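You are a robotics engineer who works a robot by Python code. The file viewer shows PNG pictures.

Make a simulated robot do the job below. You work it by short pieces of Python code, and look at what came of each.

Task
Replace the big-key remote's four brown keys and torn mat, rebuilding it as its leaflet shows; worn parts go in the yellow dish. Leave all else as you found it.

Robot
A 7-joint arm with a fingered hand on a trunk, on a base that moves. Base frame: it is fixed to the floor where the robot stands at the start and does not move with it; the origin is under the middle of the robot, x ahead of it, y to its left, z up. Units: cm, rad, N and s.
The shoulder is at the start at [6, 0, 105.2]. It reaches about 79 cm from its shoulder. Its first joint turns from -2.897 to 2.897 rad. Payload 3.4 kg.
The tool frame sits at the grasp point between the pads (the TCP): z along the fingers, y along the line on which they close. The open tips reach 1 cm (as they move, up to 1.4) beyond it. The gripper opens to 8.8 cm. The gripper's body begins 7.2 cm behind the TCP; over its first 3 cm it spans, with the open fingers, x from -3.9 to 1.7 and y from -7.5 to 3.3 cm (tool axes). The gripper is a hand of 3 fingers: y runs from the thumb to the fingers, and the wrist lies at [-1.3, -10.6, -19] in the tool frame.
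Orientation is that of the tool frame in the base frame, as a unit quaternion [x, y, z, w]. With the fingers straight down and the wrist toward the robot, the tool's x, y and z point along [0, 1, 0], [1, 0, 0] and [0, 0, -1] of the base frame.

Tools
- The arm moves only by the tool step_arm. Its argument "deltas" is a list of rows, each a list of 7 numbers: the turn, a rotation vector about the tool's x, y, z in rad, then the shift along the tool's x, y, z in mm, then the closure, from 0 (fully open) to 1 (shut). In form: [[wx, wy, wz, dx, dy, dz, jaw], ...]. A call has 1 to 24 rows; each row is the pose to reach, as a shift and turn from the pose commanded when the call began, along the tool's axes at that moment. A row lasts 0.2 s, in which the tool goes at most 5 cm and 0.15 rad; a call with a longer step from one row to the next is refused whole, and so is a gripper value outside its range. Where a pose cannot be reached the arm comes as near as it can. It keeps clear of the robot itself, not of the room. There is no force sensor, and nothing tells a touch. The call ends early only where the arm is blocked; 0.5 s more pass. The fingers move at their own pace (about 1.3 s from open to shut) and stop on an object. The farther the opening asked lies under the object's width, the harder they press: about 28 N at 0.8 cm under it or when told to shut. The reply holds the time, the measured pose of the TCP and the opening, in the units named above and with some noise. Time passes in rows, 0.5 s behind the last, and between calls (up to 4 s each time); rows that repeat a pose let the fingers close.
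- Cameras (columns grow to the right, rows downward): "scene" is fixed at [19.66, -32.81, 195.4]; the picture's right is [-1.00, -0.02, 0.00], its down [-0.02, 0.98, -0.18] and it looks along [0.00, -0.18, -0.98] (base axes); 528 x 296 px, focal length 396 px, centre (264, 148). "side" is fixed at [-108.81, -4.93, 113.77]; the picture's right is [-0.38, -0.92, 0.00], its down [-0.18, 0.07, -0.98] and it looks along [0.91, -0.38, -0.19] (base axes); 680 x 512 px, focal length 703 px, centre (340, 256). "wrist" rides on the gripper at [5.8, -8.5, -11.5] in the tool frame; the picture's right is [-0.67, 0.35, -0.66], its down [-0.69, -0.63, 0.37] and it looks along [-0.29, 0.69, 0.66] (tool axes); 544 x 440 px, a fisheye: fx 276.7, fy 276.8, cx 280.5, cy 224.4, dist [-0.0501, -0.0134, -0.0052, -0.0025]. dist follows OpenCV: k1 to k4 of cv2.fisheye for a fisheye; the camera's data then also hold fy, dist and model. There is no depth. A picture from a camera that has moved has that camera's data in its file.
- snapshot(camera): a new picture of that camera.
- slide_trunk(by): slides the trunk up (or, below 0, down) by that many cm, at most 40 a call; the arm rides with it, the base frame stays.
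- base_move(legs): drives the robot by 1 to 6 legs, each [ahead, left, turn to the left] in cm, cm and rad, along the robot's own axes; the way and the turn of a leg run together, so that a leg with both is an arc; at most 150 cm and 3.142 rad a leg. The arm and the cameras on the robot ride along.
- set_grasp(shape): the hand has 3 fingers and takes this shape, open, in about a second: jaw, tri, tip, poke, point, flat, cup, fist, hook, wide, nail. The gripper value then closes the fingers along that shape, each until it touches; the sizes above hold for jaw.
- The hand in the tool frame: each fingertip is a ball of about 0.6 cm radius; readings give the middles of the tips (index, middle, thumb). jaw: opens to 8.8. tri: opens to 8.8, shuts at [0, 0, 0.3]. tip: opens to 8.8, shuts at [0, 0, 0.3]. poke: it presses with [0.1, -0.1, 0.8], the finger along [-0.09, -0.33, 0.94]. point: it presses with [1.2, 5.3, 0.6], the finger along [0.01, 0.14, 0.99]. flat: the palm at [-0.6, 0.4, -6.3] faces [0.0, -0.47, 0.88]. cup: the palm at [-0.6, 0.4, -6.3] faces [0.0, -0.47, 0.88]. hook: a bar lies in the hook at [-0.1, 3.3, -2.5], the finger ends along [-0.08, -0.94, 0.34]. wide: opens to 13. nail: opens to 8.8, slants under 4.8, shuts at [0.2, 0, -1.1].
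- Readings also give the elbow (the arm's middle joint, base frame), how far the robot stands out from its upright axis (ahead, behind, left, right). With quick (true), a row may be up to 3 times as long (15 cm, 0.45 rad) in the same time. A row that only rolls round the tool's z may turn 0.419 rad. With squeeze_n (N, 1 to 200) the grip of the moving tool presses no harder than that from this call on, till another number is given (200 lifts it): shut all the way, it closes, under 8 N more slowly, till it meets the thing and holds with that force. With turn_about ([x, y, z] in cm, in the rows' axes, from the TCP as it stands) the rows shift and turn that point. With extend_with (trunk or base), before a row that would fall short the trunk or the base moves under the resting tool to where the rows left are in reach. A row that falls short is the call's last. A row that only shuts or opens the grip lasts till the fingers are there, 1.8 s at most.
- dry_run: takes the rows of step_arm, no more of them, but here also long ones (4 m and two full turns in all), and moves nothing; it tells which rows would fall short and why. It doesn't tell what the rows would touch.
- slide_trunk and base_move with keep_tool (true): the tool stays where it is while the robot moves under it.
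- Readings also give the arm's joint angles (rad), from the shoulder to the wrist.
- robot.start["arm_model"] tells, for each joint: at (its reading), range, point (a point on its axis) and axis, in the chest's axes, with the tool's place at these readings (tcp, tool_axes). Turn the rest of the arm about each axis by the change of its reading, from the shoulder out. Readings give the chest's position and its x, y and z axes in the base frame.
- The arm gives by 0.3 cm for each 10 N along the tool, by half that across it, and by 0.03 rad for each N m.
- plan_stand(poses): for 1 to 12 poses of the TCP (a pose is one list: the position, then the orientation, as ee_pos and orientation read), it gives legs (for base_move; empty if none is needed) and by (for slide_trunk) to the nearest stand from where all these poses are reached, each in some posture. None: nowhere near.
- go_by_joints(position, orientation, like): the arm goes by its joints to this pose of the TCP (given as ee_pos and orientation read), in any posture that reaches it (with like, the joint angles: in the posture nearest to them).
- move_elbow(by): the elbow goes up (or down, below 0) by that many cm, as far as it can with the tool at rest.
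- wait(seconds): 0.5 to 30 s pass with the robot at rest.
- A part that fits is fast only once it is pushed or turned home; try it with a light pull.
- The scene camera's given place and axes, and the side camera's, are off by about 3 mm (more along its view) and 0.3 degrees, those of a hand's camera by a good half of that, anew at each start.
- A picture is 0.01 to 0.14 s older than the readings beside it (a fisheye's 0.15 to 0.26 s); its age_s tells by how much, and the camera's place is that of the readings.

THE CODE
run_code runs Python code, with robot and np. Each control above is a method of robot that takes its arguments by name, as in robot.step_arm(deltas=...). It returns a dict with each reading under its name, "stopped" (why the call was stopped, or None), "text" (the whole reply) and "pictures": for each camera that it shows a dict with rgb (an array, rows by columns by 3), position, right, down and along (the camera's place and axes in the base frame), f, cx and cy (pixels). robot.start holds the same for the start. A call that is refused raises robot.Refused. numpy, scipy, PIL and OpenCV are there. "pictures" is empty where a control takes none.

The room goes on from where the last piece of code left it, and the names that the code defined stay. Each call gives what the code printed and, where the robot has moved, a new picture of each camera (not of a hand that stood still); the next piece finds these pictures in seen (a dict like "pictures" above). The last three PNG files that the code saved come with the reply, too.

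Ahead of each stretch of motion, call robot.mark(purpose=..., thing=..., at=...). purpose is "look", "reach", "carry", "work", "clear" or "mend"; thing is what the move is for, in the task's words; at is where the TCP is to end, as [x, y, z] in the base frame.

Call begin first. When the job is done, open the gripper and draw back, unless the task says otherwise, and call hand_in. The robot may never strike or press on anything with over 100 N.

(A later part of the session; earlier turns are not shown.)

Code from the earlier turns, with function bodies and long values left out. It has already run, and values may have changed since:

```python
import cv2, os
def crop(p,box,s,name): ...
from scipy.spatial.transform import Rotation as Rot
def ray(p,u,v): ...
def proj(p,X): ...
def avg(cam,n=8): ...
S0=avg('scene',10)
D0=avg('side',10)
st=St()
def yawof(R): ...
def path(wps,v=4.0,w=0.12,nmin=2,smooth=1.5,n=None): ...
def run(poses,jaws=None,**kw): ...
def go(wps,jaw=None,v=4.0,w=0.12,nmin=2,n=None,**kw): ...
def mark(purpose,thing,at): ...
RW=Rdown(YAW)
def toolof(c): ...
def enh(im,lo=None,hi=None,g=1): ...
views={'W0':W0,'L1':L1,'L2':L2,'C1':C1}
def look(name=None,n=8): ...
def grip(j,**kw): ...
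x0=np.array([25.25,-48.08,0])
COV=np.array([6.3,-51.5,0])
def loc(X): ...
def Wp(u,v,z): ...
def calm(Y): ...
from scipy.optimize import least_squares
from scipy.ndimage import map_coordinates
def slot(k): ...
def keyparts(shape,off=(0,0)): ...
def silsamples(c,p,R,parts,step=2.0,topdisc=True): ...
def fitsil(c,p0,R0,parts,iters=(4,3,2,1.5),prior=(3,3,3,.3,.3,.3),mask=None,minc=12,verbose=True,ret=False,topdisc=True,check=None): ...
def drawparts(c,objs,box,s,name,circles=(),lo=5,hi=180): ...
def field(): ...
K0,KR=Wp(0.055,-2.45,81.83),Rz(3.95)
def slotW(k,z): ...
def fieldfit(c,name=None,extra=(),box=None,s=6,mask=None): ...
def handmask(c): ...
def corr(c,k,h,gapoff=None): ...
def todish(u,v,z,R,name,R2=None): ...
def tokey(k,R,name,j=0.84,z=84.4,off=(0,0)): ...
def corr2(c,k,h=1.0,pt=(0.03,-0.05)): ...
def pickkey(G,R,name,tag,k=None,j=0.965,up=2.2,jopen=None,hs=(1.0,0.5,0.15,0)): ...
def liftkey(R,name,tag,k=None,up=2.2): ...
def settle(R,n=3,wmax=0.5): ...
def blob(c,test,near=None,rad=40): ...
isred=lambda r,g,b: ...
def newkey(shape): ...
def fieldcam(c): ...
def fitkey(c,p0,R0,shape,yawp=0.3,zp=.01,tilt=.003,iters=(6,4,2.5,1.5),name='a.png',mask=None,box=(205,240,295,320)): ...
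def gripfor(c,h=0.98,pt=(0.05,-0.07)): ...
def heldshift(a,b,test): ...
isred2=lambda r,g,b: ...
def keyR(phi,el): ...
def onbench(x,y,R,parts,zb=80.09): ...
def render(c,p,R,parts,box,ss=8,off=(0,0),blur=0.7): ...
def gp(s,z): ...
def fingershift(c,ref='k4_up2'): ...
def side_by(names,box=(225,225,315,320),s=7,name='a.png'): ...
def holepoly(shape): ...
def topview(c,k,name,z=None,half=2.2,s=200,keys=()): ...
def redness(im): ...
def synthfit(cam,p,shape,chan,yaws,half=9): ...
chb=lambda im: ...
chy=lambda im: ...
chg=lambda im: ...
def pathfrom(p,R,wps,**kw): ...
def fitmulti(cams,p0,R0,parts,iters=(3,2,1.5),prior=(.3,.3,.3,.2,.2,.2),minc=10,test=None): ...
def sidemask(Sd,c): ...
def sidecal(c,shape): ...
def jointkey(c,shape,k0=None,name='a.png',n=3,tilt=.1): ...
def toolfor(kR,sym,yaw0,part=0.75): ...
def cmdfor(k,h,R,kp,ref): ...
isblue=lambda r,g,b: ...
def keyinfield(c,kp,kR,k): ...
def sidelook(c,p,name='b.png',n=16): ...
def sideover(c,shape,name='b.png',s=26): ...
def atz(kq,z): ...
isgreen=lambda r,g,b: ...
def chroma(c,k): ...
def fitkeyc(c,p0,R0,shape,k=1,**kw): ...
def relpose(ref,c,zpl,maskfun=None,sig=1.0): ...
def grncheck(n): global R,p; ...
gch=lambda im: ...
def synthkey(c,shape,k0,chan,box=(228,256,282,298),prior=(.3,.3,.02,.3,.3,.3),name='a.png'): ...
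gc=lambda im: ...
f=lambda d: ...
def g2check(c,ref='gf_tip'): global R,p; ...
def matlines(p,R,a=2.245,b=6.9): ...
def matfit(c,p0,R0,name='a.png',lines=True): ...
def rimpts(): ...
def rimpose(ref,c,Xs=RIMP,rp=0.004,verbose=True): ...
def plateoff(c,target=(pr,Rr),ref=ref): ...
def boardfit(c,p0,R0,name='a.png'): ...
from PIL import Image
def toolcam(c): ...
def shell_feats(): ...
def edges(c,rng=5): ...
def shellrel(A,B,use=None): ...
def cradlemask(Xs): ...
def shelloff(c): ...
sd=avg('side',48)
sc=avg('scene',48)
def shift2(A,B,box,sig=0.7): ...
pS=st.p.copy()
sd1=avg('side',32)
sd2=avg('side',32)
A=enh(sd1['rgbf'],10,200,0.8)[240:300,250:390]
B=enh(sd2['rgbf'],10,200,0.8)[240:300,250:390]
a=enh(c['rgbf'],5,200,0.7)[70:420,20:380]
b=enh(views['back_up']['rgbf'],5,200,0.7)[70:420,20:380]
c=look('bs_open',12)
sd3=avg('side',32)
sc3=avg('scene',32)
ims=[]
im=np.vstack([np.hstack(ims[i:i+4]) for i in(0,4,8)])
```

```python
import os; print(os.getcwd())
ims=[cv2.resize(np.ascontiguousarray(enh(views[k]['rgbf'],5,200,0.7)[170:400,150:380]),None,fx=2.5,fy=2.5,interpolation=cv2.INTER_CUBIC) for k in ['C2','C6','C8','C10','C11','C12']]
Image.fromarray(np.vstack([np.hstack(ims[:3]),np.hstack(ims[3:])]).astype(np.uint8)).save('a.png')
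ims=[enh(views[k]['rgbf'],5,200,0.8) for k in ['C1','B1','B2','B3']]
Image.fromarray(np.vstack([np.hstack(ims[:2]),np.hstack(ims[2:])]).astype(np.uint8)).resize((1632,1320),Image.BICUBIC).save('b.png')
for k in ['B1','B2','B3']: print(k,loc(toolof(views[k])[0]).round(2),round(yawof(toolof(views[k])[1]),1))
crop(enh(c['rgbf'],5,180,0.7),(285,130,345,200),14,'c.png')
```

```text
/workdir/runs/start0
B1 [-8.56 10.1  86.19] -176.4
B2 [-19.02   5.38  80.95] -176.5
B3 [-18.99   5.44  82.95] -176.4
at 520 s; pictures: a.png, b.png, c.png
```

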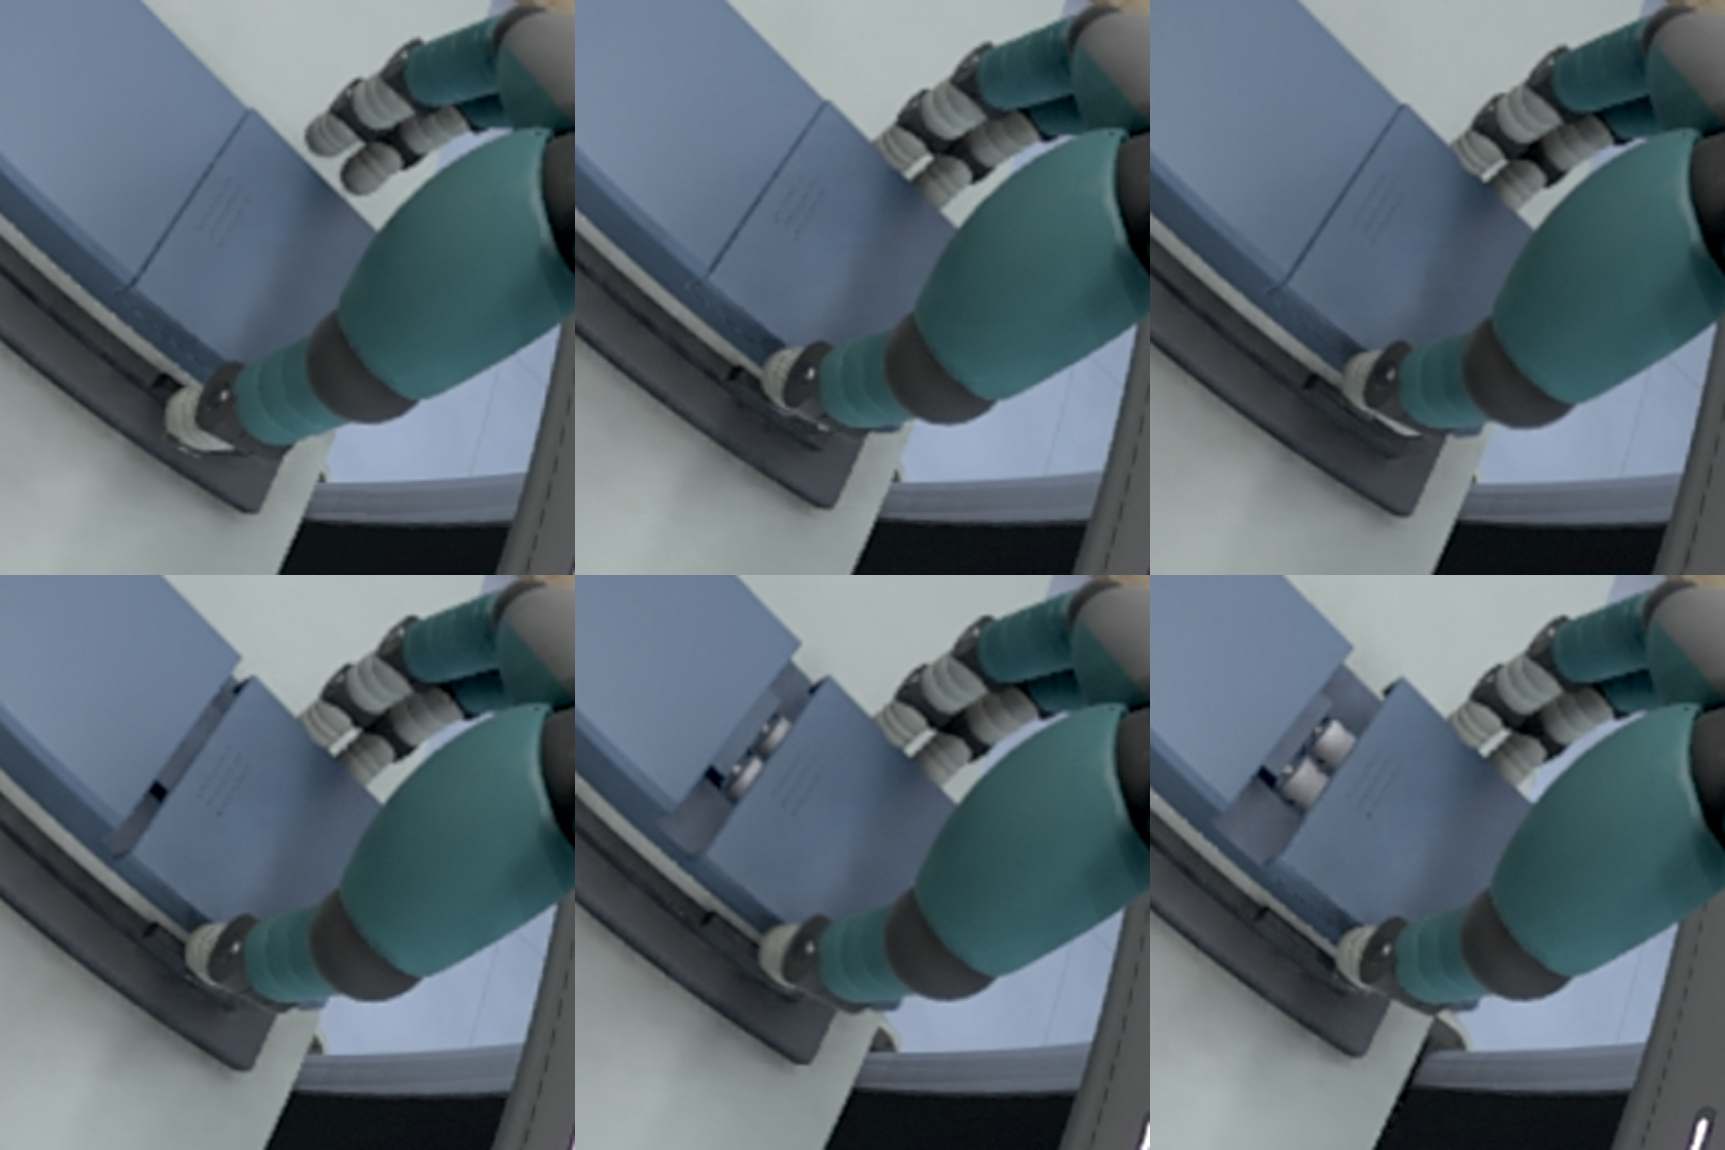

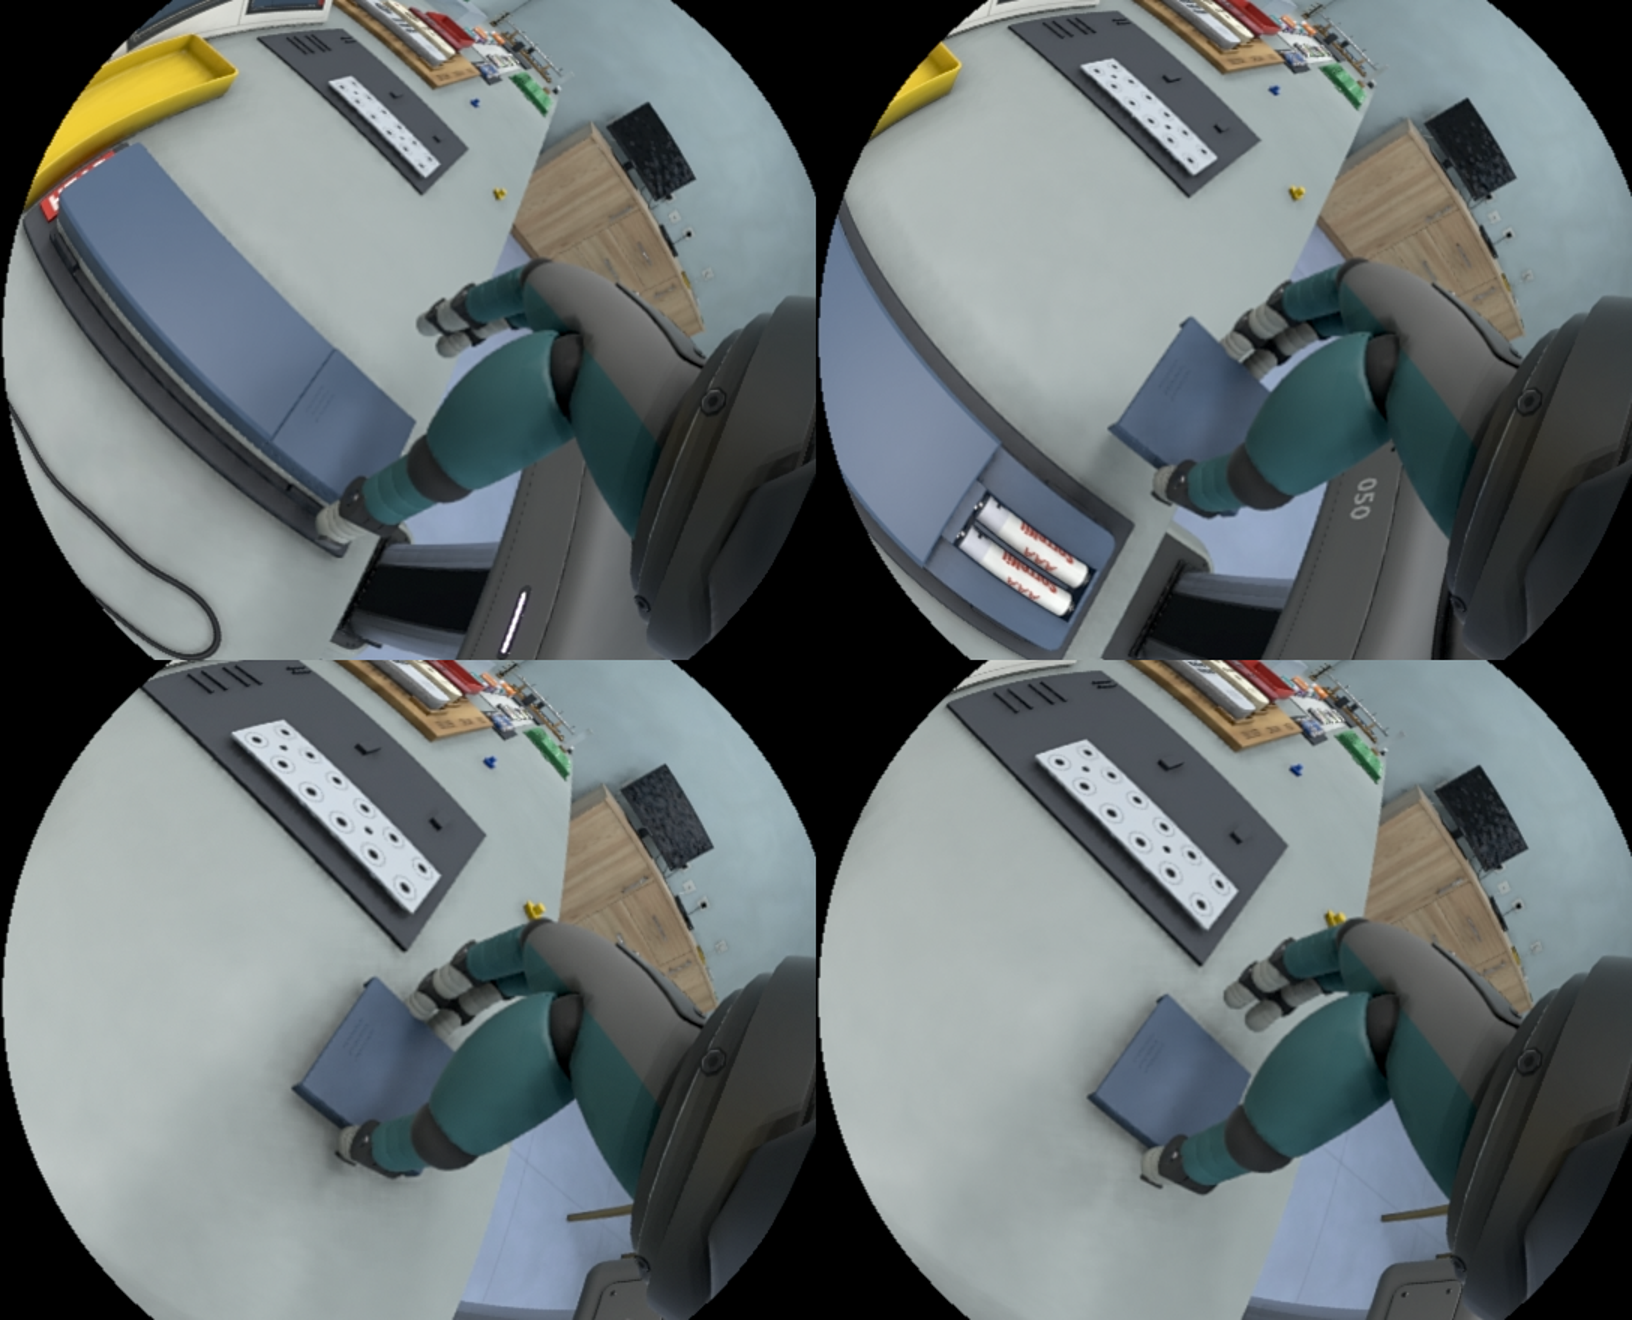

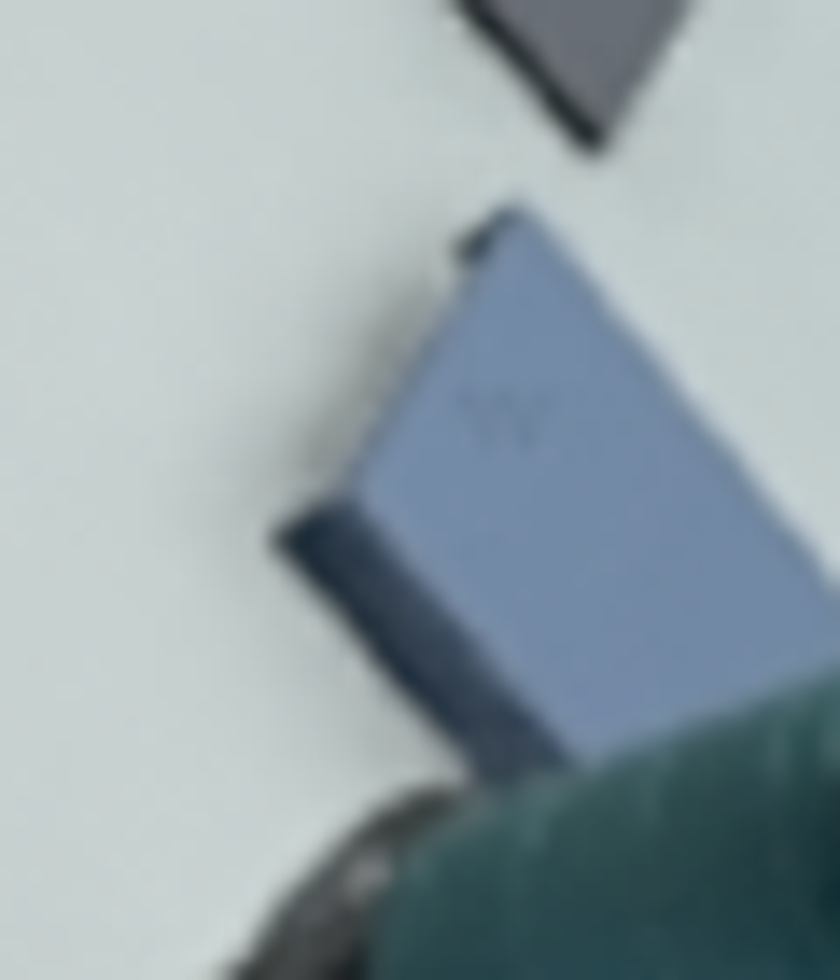

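```python
PC=np.array([6.3,-51.5,81.12])
mark('reach','battery cover',PC)
p0=st.p.copy()
wps=[(p0+np.array([-0.1,0,2.0]),None),(np.array([17,-52.4,86.0]),RW),(PC+np.array([0.3,0,2.6]),RW),(PC,RW)]
ps=path(wps,v=2.2); print(len(ps))
r=run(ps,0.2)
c=look('cv_down',12)
ims=[cv2.resize(np.ascontiguousarray(enh(v['rgbf'],5,200,0.7)[170:400,150:380]),None,fx=4,fy=4,interpolation=cv2.INTER_CUBIC) for v in [c,views['B2']]]
Image.fromarray(np.hstack(ims).astype(np.uint8)).save('a.png')
```

```text
13
t 522.7 p [  6.07 -51.67  81.02] err [-0.23 -0.17 -0.1 ] rerr [0.003 0.    0.001] yaw -176.4 w 7.16 stop None q [-1.096, 0.866, -1.138, 2.417, 0.353, 0.361, 1.326] chest [16.56, -17.15, 105.17]
cam-tool [  6.064 -51.55   80.973] err [-0.236 -0.05  -0.147] rot [ 0.002 -0.001  0.002] tips [[0.51, 4.06, 0.34], [-0.9, 4.06, 0.3], [-0.09, -4.25, 0.32]]
at 523 s; pictures: scene, wrist, side, a.png
```

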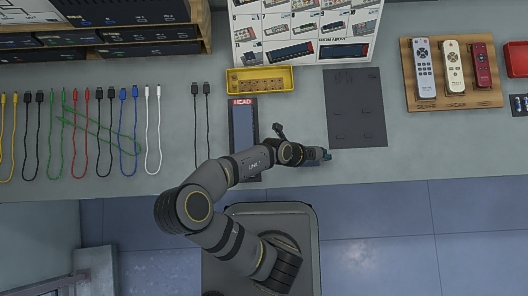

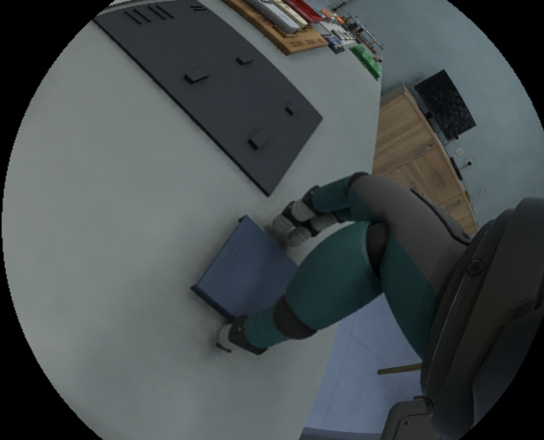

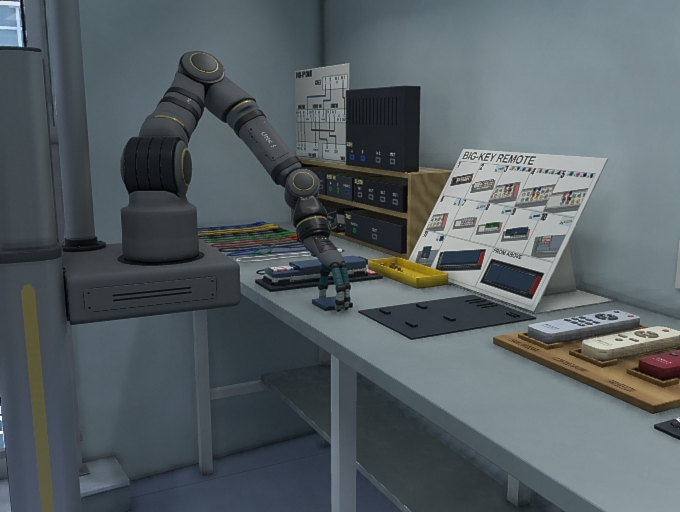

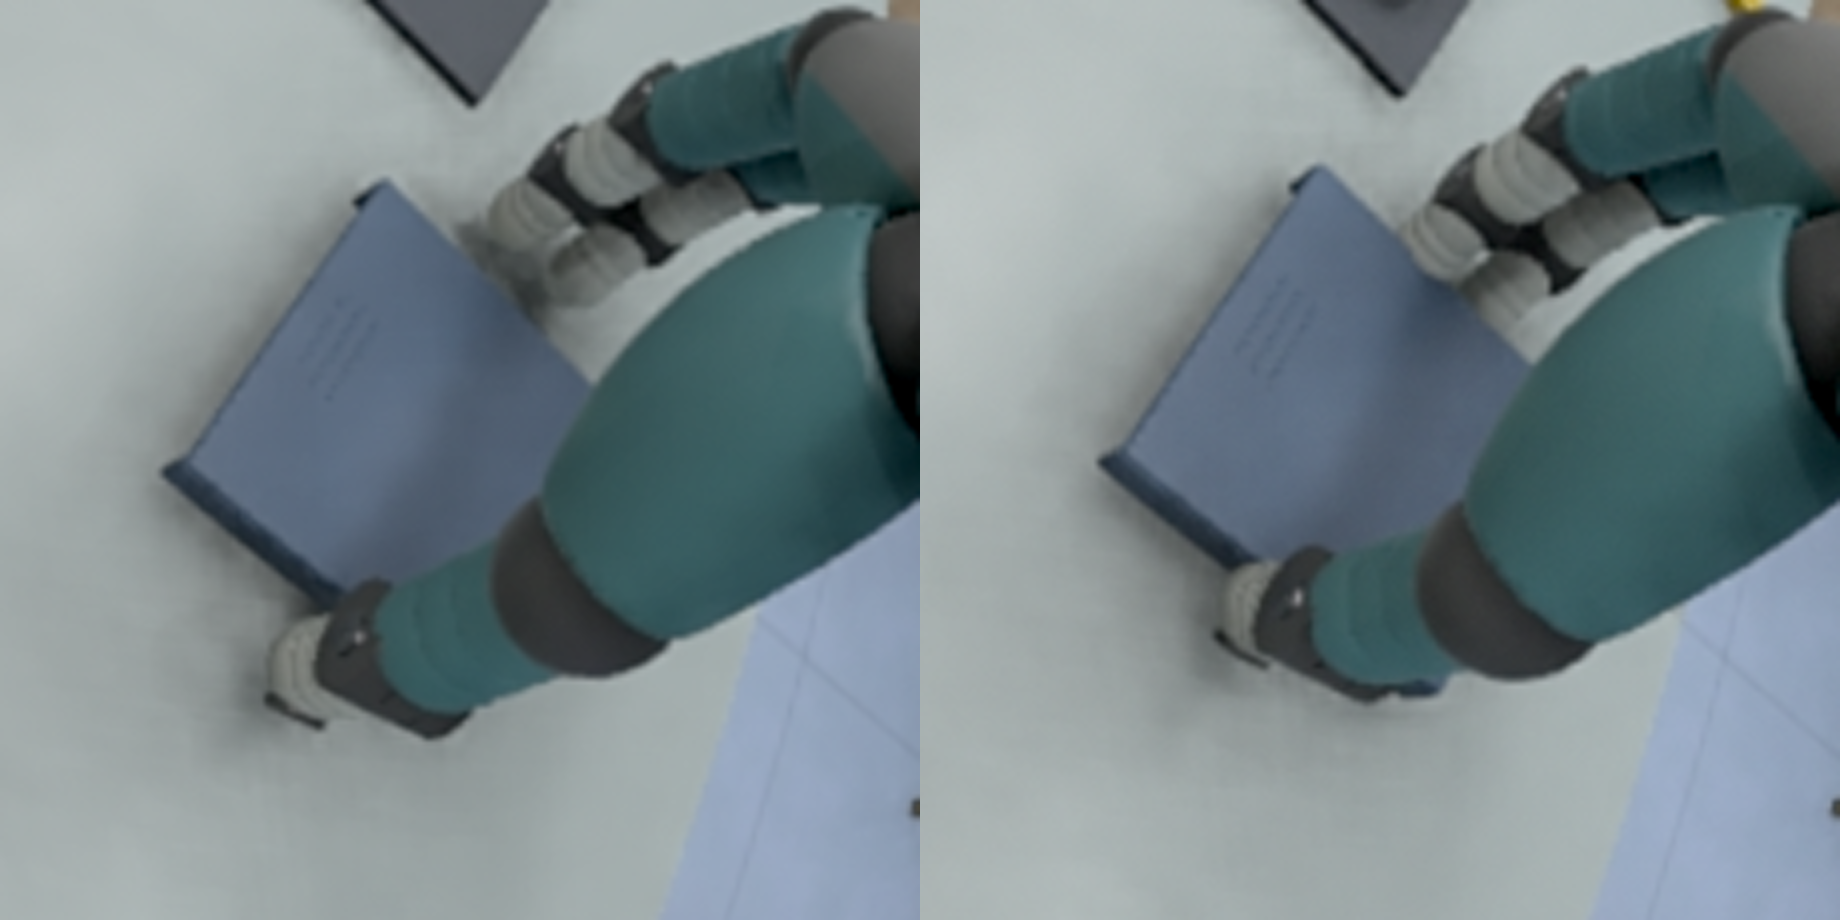

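```python
def corners_fit(c,pts):
    C=toolcam(c); return C
# cover model: origin = middle of its top head edge; x across (to thumb = +U), y tailward, z up
def cov_feats(w=2.93,h=0.8):
    F=[]
    for u in np.arange(-2.1,2.5,0.2): F.append(((u,0,0),(1,0,0),(0,-1,0),'out'))
    for v in list(np.arange(0.2,1.7,0.15))+list(np.arange(3.9,4.9,0.15)): F.append(((-w,v,0),(0,1,0),(-1,0,0),'out'))
    for v in np.arange(0.2,2.4,0.15): F.append(((w,v,-h),(0,1,0),(0,0,-1),'out')); F.append(((w,v,0),(0,1,0),(1,0,0),'crease'))
    return F
def covfit(c,p0=None,R0=None,h=0.8,w=2.93,name=None,rng=5,free=False):
    C=toolcam(c); F=cov_feats(w,h); P=np.array([f[0] for f in F],float); T=np.array([f[1] for f in F],float); N=np.array([f[2] for f in F],float); kd=np.array([f[3] for f in F])
    R0=RW.T@KR if R0 is None else R0; p=np.array([2.8,0,0.05]) if p0 is None else p0.copy(); R=R0.copy(); p00=p.copy()
    I=cv2.GaussianBlur(c['rgbf'].astype(np.float32),(0,0),0.6); Gs={'out':I[...,0],'crease':-I.mean(-1)}
    for it in range(3):
        X=p+P@R.T; uv=proj(C,X); t=proj(C,X+0.05*T@R.T)-uv; t/=np.linalg.norm(t,axis=1)[:,None]; n=np.c_[t[:,1],-t[:,0]]; n*=np.sign(((proj(C,X+0.05*N@R.T)-uv)*n).sum(1))[:,None]
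        rr=rng if it==0 else 2.5; s=np.arange(-rr-1,rr+1.01,0.1); E=[]
        for a,b,tt,k_ in zip(uv,n,t,kd):
            g=np.mean([map_coordinates(Gs[k_],[a[1]+s*b[1]+k*tt[1],a[0]+s*b[0]+k*tt[0]],order=1) for k in(-1,0,1)],0); d=g[20:]-g[:-20]; k=d.argmax()
            if d[k]<5 or k in(0,len(d)-1): E.append((np.nan,np.nan)); continue
            lo,hi=max(0,k-10),min(len(d),k+11); ww=np.clip(d[lo:hi]-0.6*d[k],0,None); E.append(a+b*(s[10:-10][lo:hi]*ww).sum()/ww.sum())
        E=np.array(E); ok=np.isfinite(E[:,0])
        def res(z):
            Rn=R@Rot.from_rotvec(z[3:6]).as_matrix(); Q=P.copy()
            if free: Q[:,2]*=1+z[6]
            return np.r_[((E-proj(C,p+z[:3]+Q@Rn.T))*n).sum(1)[ok]/0.15,(p+z[:3]-p00)/1.0,Rot.from_matrix(R0.T@Rn).as_rotvec()/np.array([.01,.01,.05]),z[6]/0.5]
        so=least_squares(res,np.zeros(7),loss='cauchy',x_scale=[1,1,1,.1,.1,.1,1]); p=p+so.x[:3]; R=R@Rot.from_rotvec(so.x[3:6]).as_matrix()
    print('cover in tool',p.round(2),'rot(u,v,z)',Rot.from_matrix((RW.T@KR).T@R).as_rotvec().round(3),'n',ok.sum(),'med',np.median(np.abs(so.fun[:ok.sum()])).round(2),'h',round(h*(1+so.x[6]),2))
    if name:
        im=cv2.resize(np.ascontiguousarray(enh(c['rgbf'],5,200,0.7)[170:400,150:380]),None,fx=4,fy=4,interpolation=cv2.INTER_CUBIC)
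        for a,b in proj(C,p+P@R.T): cv2.circle(im,(int((a-150+.5)*4),int((b-170+.5)*4)),1,(255,0,0),-1)
        Image.fromarray(im.astype(np.uint8)).save(name)
    c['cv']=(p,R); return p,R
for k in ['B1','B2','B3','cv_down']:
    p0_=np.array([2.8,0,2.0]) if k=='B3' else None
    p_,R_=covfit(views[k],p0=p0_,free=True,name={'B2':'a.png','cv_down':'b.png'}.get(k),rng=7); tp,tR=calm(views[k])['tool']; print('   ',k,loc(tp+tR@p_).round(2))
```

```text
cover in tool [2.73 0.16 0.34] rot(u,v,z) [0.021 0.001 0.   ] n 70 med 0.22 h 0.93
    B1 [-8.69  7.37 85.85]
cover in tool [2.78 0.12 0.31] rot(u,v,z) [0.027 0.    0.   ] n 70 med 0.42 h 0.91
    B2 [-19.09   2.58  80.7 ]
cover in tool [2.79 0.04 2.1 ] rot(u,v,z) [ 0.003 -0.001 -0.007] n 70 med 0.34 h 0.9
    B3 [-19.01   2.59  80.82]
cover in tool [ 2.77 -0.    0.65] rot(u,v,z) [ 0.001 -0.005 -0.009] n 70 med 0.34 h 0.9
    cv_down [-19.11   2.57  80.35]
at 523 s; pictures: a.png, b.png
```

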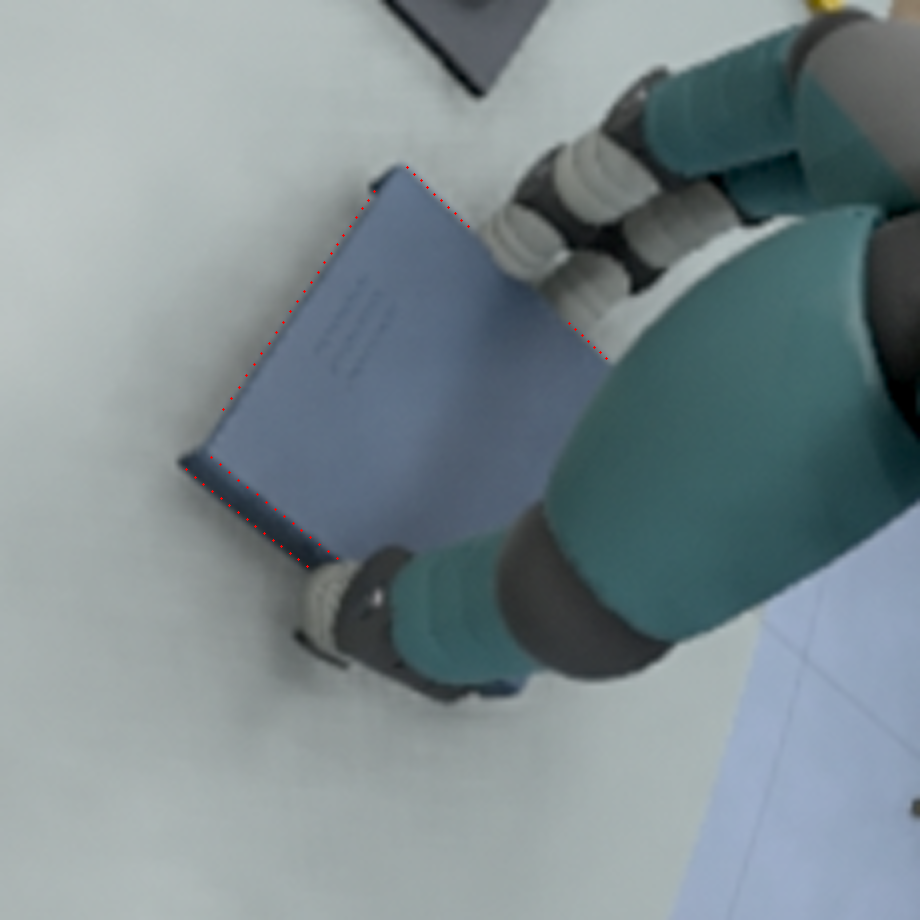

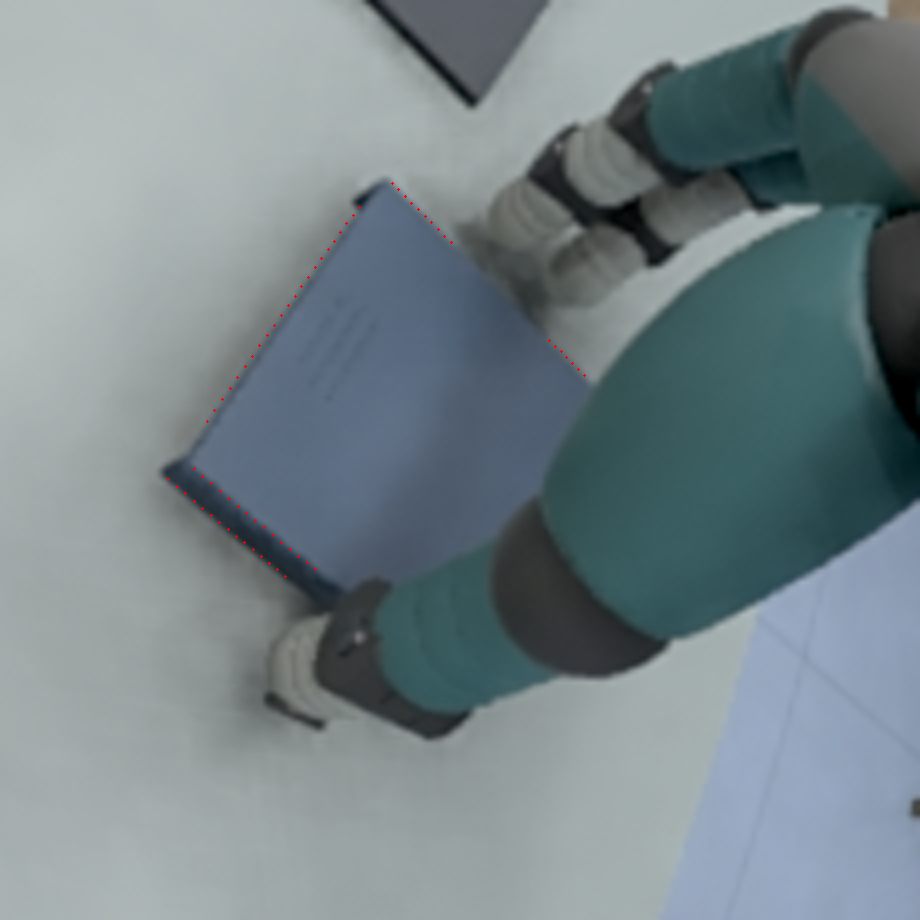

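```python
r=grip(1.0,squeeze_n=10)
c=look('cv_grip',12)
mark('carry','battery cover',Wp(0.15,7.6,84.25))
r=go([(st.p+np.array([0,0,1.6]),None)],v=0.9,squeeze_n=10)
c=look('cv_up',16)
for k in ['B1','cv_grip','cv_up']: covfit(views[k],h=0.9)
ims=[cv2.resize(np.ascontiguousarray(enh(v['rgbf'],5,200,0.7)[170:400,150:380]),None,fx=4,fy=4,interpolation=cv2.INTER_CUBIC) for v in [c,views['B1']]]
Image.fromarray(np.hstack(ims).astype(np.uint8)).save('a.png')
```

```text
t 524.2 p [  6.1  -51.66  81.02] err [-0.2  -0.16 -0.1 ] rerr [0.003 0.    0.001] yaw -176.4 w 5.45 stop None q [-1.098, 0.866, -1.14, 2.419, 0.353, 0.361, 1.328] chest [16.56, -17.14, 105.16]
cam-tool [  6.097 -51.55   80.973] err [-0.203 -0.05  -0.147] rot [ 0.002 -0.     0.001] tips [[0.54, 3.08, 0.29], [-0.91, 3.24, 0.29], [0.04, -3.5, 0.3]]
t 525.4 p [  6.26 -51.57  82.49] err [-0.04 -0.07 -0.23] rerr [0.003 0.    0.001] yaw -176.4 w 5.27 stop None q [-1.148, 0.836, -1.211, 2.428, 0.326, 0.401, 1.316] chest [16.55, -17.15, 105.16]
cam-tool [  6.229 -51.527  82.462] err [-0.071 -0.027 -0.258] rot [0.001 0.001 0.001] tips [[0.55, 3.09, 0.33], [-0.91, 3.11, 0.27], [0.04, -3.5, 0.3]]
cover in tool [2.75 0.1  0.26] rot(u,v,z) [ 0.024 -0.008 -0.002] n 69 med 0.21 h 0.9
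cover in tool [ 2.82 -0.08  0.31] rot(u,v,z) [-0.005 -0.    -0.006] n 70 med 0.39 h 0.9
cover in tool [ 2.85 -0.05  0.24] rot(u,v,z) [ 0.017 -0.011 -0.011] n 70 med 0.63 h 0.9
at 525 s; pictures: scene, wrist, side, a.png
```

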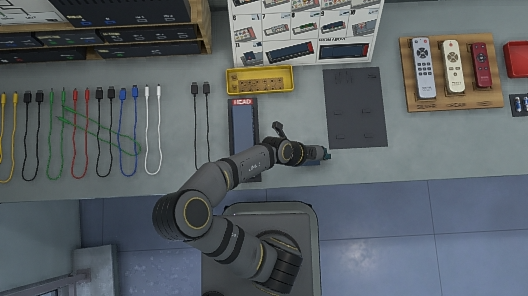

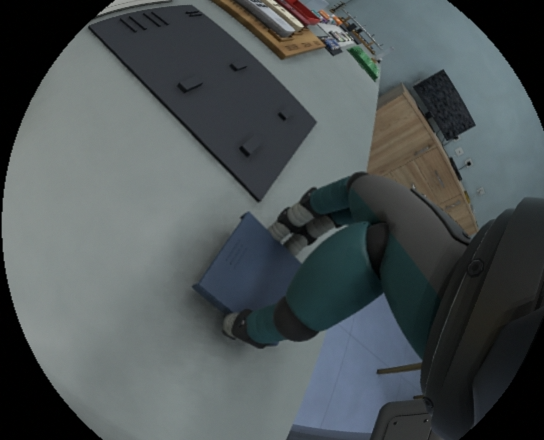

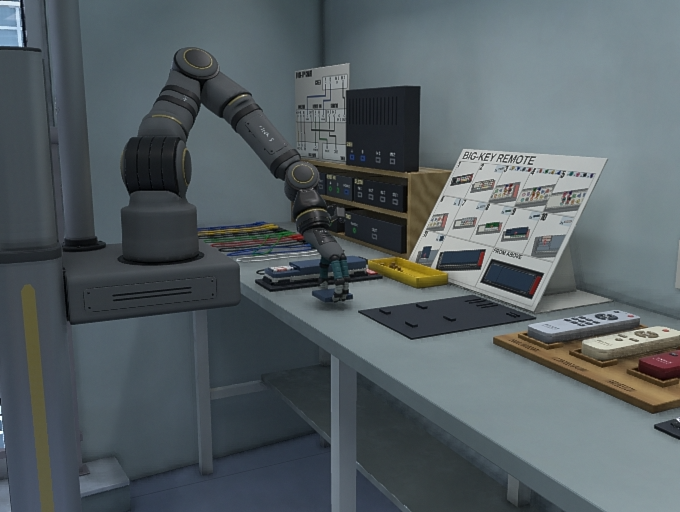

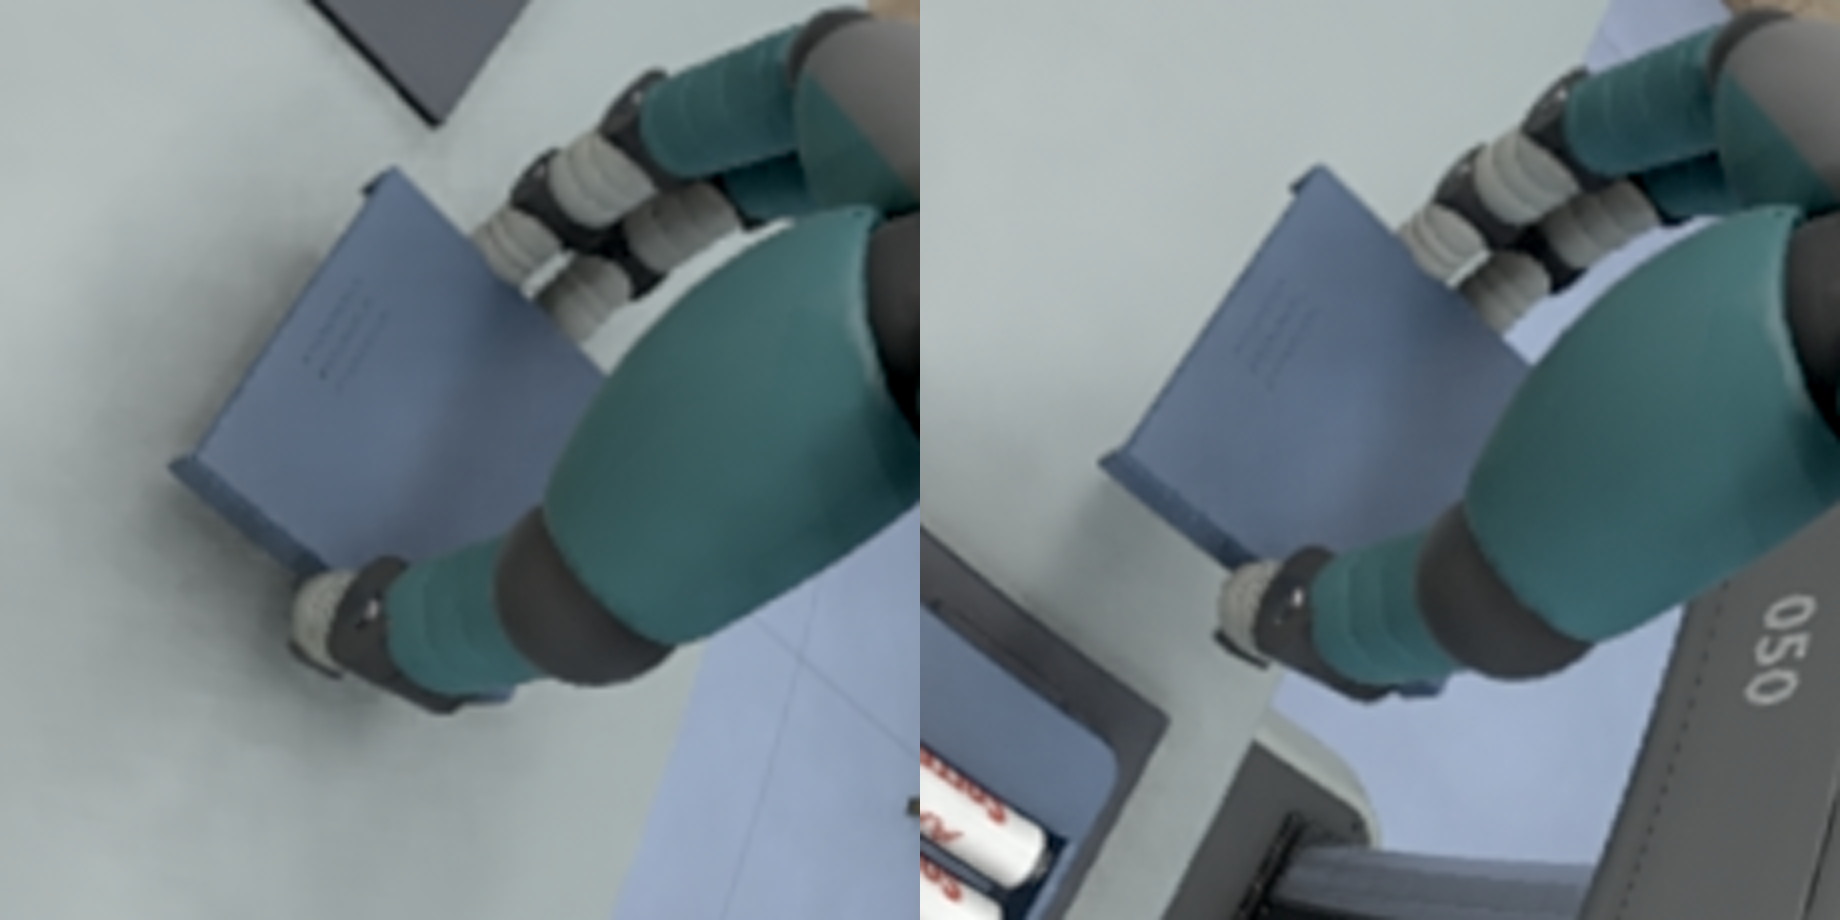

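```python
cC=Wp(0.08,7.95,85.35)
p0=st.p.copy()
wps=[(np.r_[p0[:2]+(cC-p0)[:2]*0.15,84.8],None),(np.r_[p0[:2]+(cC-p0)[:2]*0.6,86.0],None),(np.r_[p0[:2]+(cC-p0)[:2]*0.95,85.9],None),(cC,RW)]
ps=path(wps,v=1.8); print(len(ps))
r=run(ps,squeeze_n=10)
c=look('cv_over',16)
covfit(c,h=0.9)
print(loc(calm(c)['tool'][0]))
ims=[cv2.resize(np.ascontiguousarray(enh(v['rgbf'],5,200,0.7)[170:400,150:380]),None,fx=4,fy=4,interpolation=cv2.INTER_CUBIC) for v in [c,views['C12']]]
Image.fromarray(np.hstack(ims).astype(np.uint8)).save('a.png')
sd=avg('side',32); crop(enh(sd['rgbf'],10,200,0.8),(250,235,330,295),14,'b.png')
```

```text
14
t 528.7 p [ 25.02 -47.77  85.28] err [-0.031 -0.001 -0.07 ] rerr [0.003 0.    0.001] yaw -176.4 w 5.27 stop None q [-1.874, 0.923, -1.333, 2.323, 0.403, 0.958, 1.752] chest [16.59, -17.12, 105.16]
cam-tool [ 24.96  -47.729  85.332] err [-0.091  0.04  -0.018] rot [-0.    -0.     0.003] tips [[0.55, 3.09, 0.33], [-0.91, 3.11, 0.27], [0.04, -3.5, 0.3]]
cover in tool [ 2.81 -0.01  0.32] rot(u,v,z) [-0.002 -0.     0.006] n 37 med 0.41 h 0.9
[ 0.021  7.973 85.306]
at 529 s; pictures: scene, wrist, side, a.png, b.png
```

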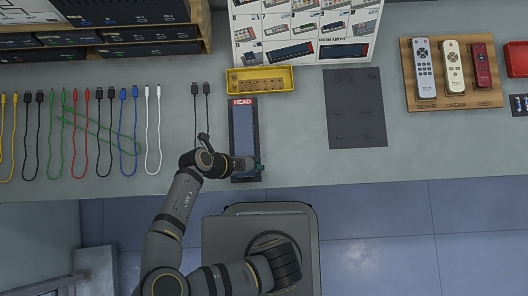

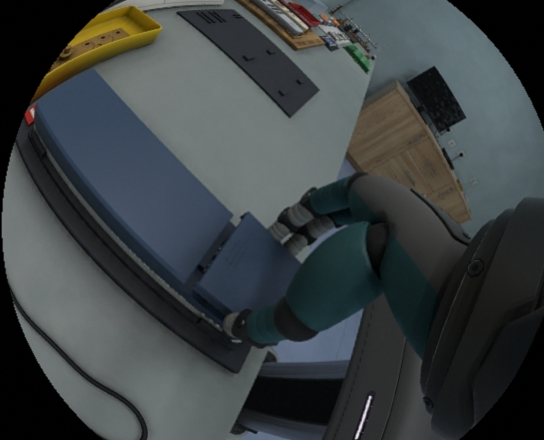

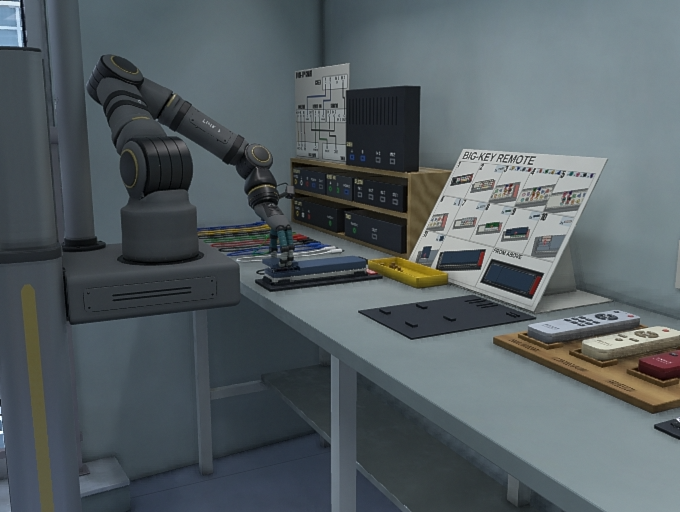

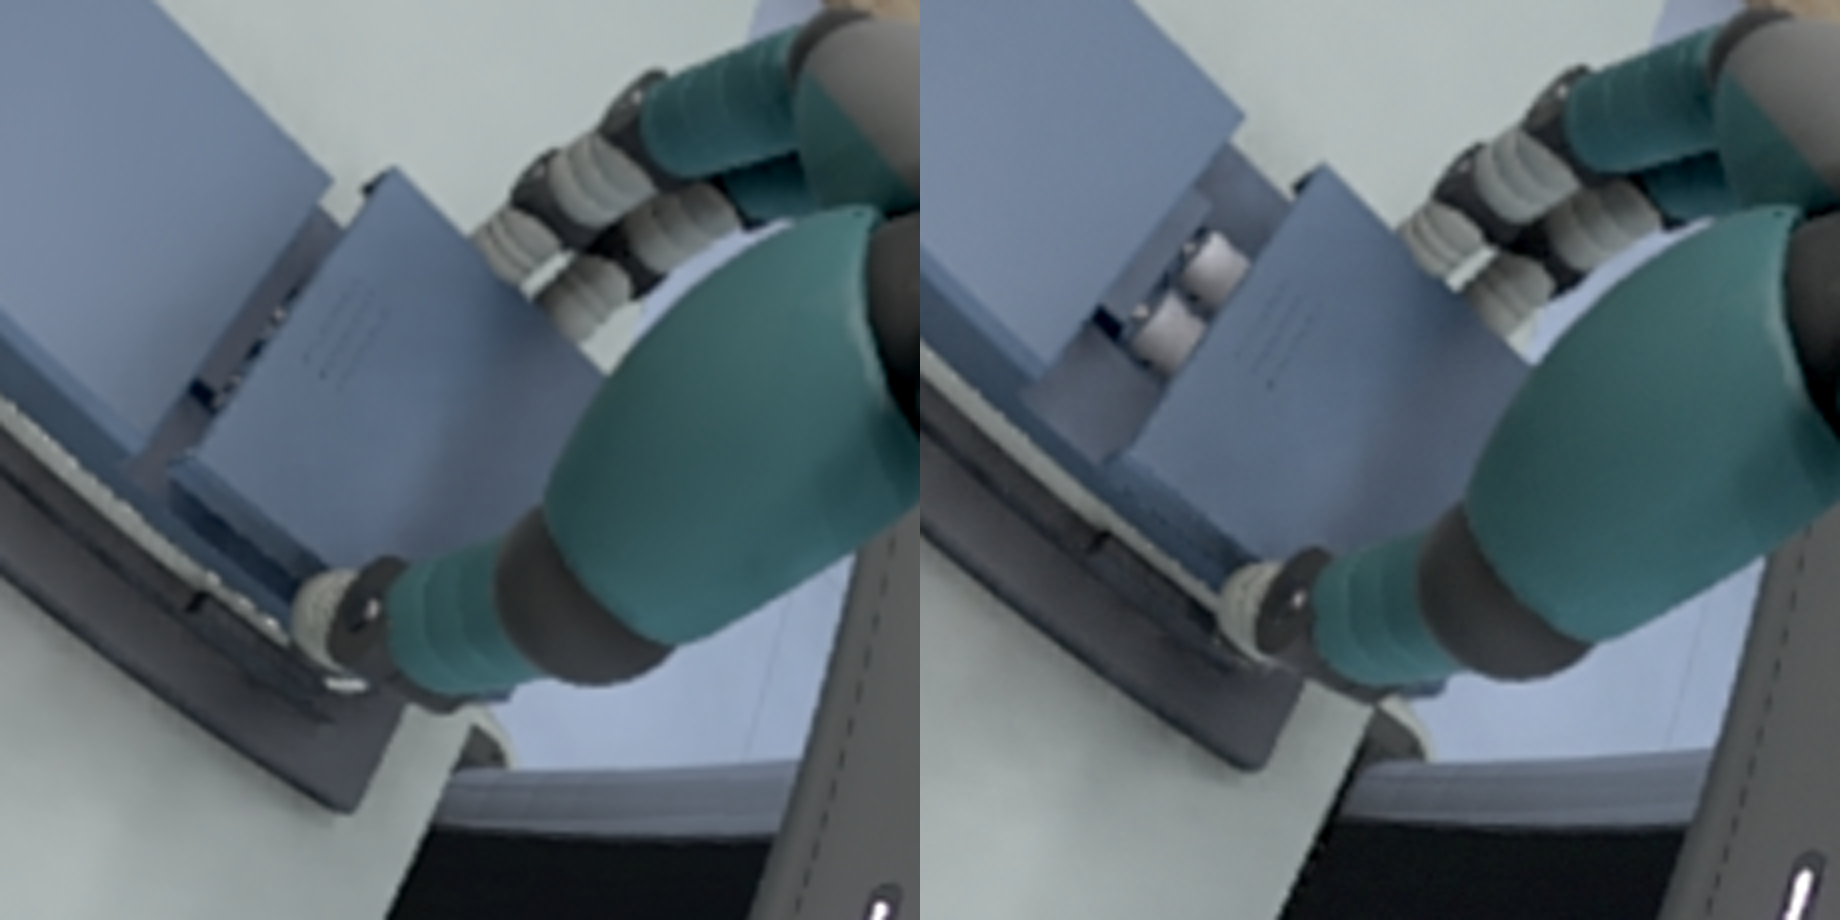

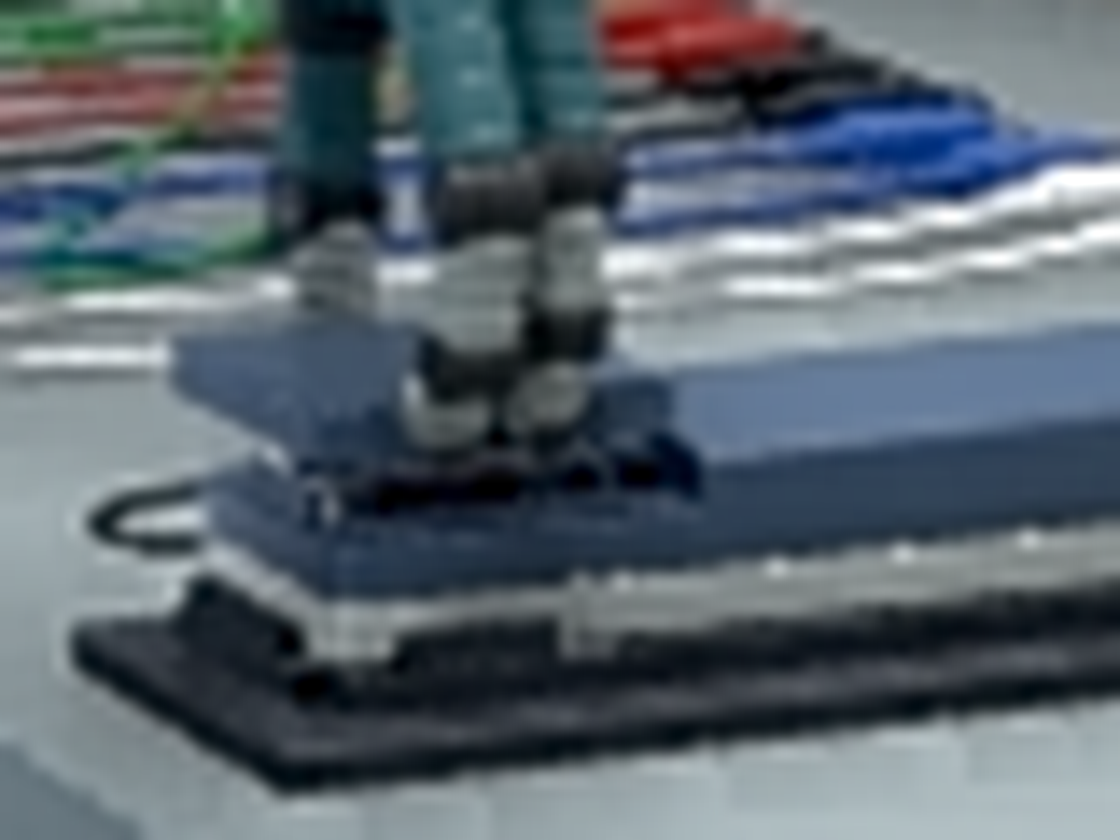

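```python
def bp(c,x,y,z,s=4):
    C=calm(c); o,d=ray(C,150+x/s-0.5,170+y/s-0.5); return loc(o+d*(z-o[2])/d[2]).round(2)
for zt in (84.0,84.15):
    print('zt',zt)
    print(' step',bp(c,332,181,zt),bp(c,148,443,zt))
    zc=calm(c)['tool'][0][2]-(84.2-zt)
    print(' cover',bp(c,395,168,zc),bp(c,196,451,zc))
    k=views['C12']; print(' C12 step',bp(k,1245-920,117,zt),bp(k,1052-920,362,zt)); zc=calm(k)['tool'][0][2]-(84.2-zt); print(' C12 cover',bp(k,1324-920,164,zc),bp(k,1128-920,447,zc))
    k=views['C8']; print(' C8 seam',bp(k,252,103,zt,2.5),bp(k,135,286,zt,2.5))
ims=[cv2.resize(np.ascontiguousarray(enh(v['rgbf'],10,140,0.8)[200:310,170:270]),None,fx=6,fy=6,interpolation=cv2.INTER_CUBIC) for v in [c,views['C10'],views['C8']]]
Image.fromarray(np.hstack(ims).astype(np.uint8)).save('a.png')
```

```text
zt 84.0
 step [-2.63  4.77 84.  ] [ 2.8   4.85 84.  ]
 cover [-2.75  5.21 85.11] [ 2.95  5.17 85.11]
 C12 step [-2.82  4.88 84.  ] [ 2.56  4.89 84.  ]
 C12 cover [-2.69  6.19 84.65] [ 3.06  6.17 84.65]
 C8 seam [-2.99  4.86 84.  ] [ 2.76  5.   84.  ]
zt 84.15
 step [-2.5   4.74 84.15] [ 2.87  4.82 84.15]
 cover [-2.61  5.17 85.26] [ 3.02  5.13 85.26]
 C12 step [-2.68  4.86 84.15] [ 2.63  4.87 84.15]
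 C12 cover [-2.54  6.15 84.8 ] [ 3.14  6.14 84.8 ]
 C8 seam [-2.84  4.82 84.15] [ 2.83  4.96 84.15]
at 529 s; pictures: a.png
```

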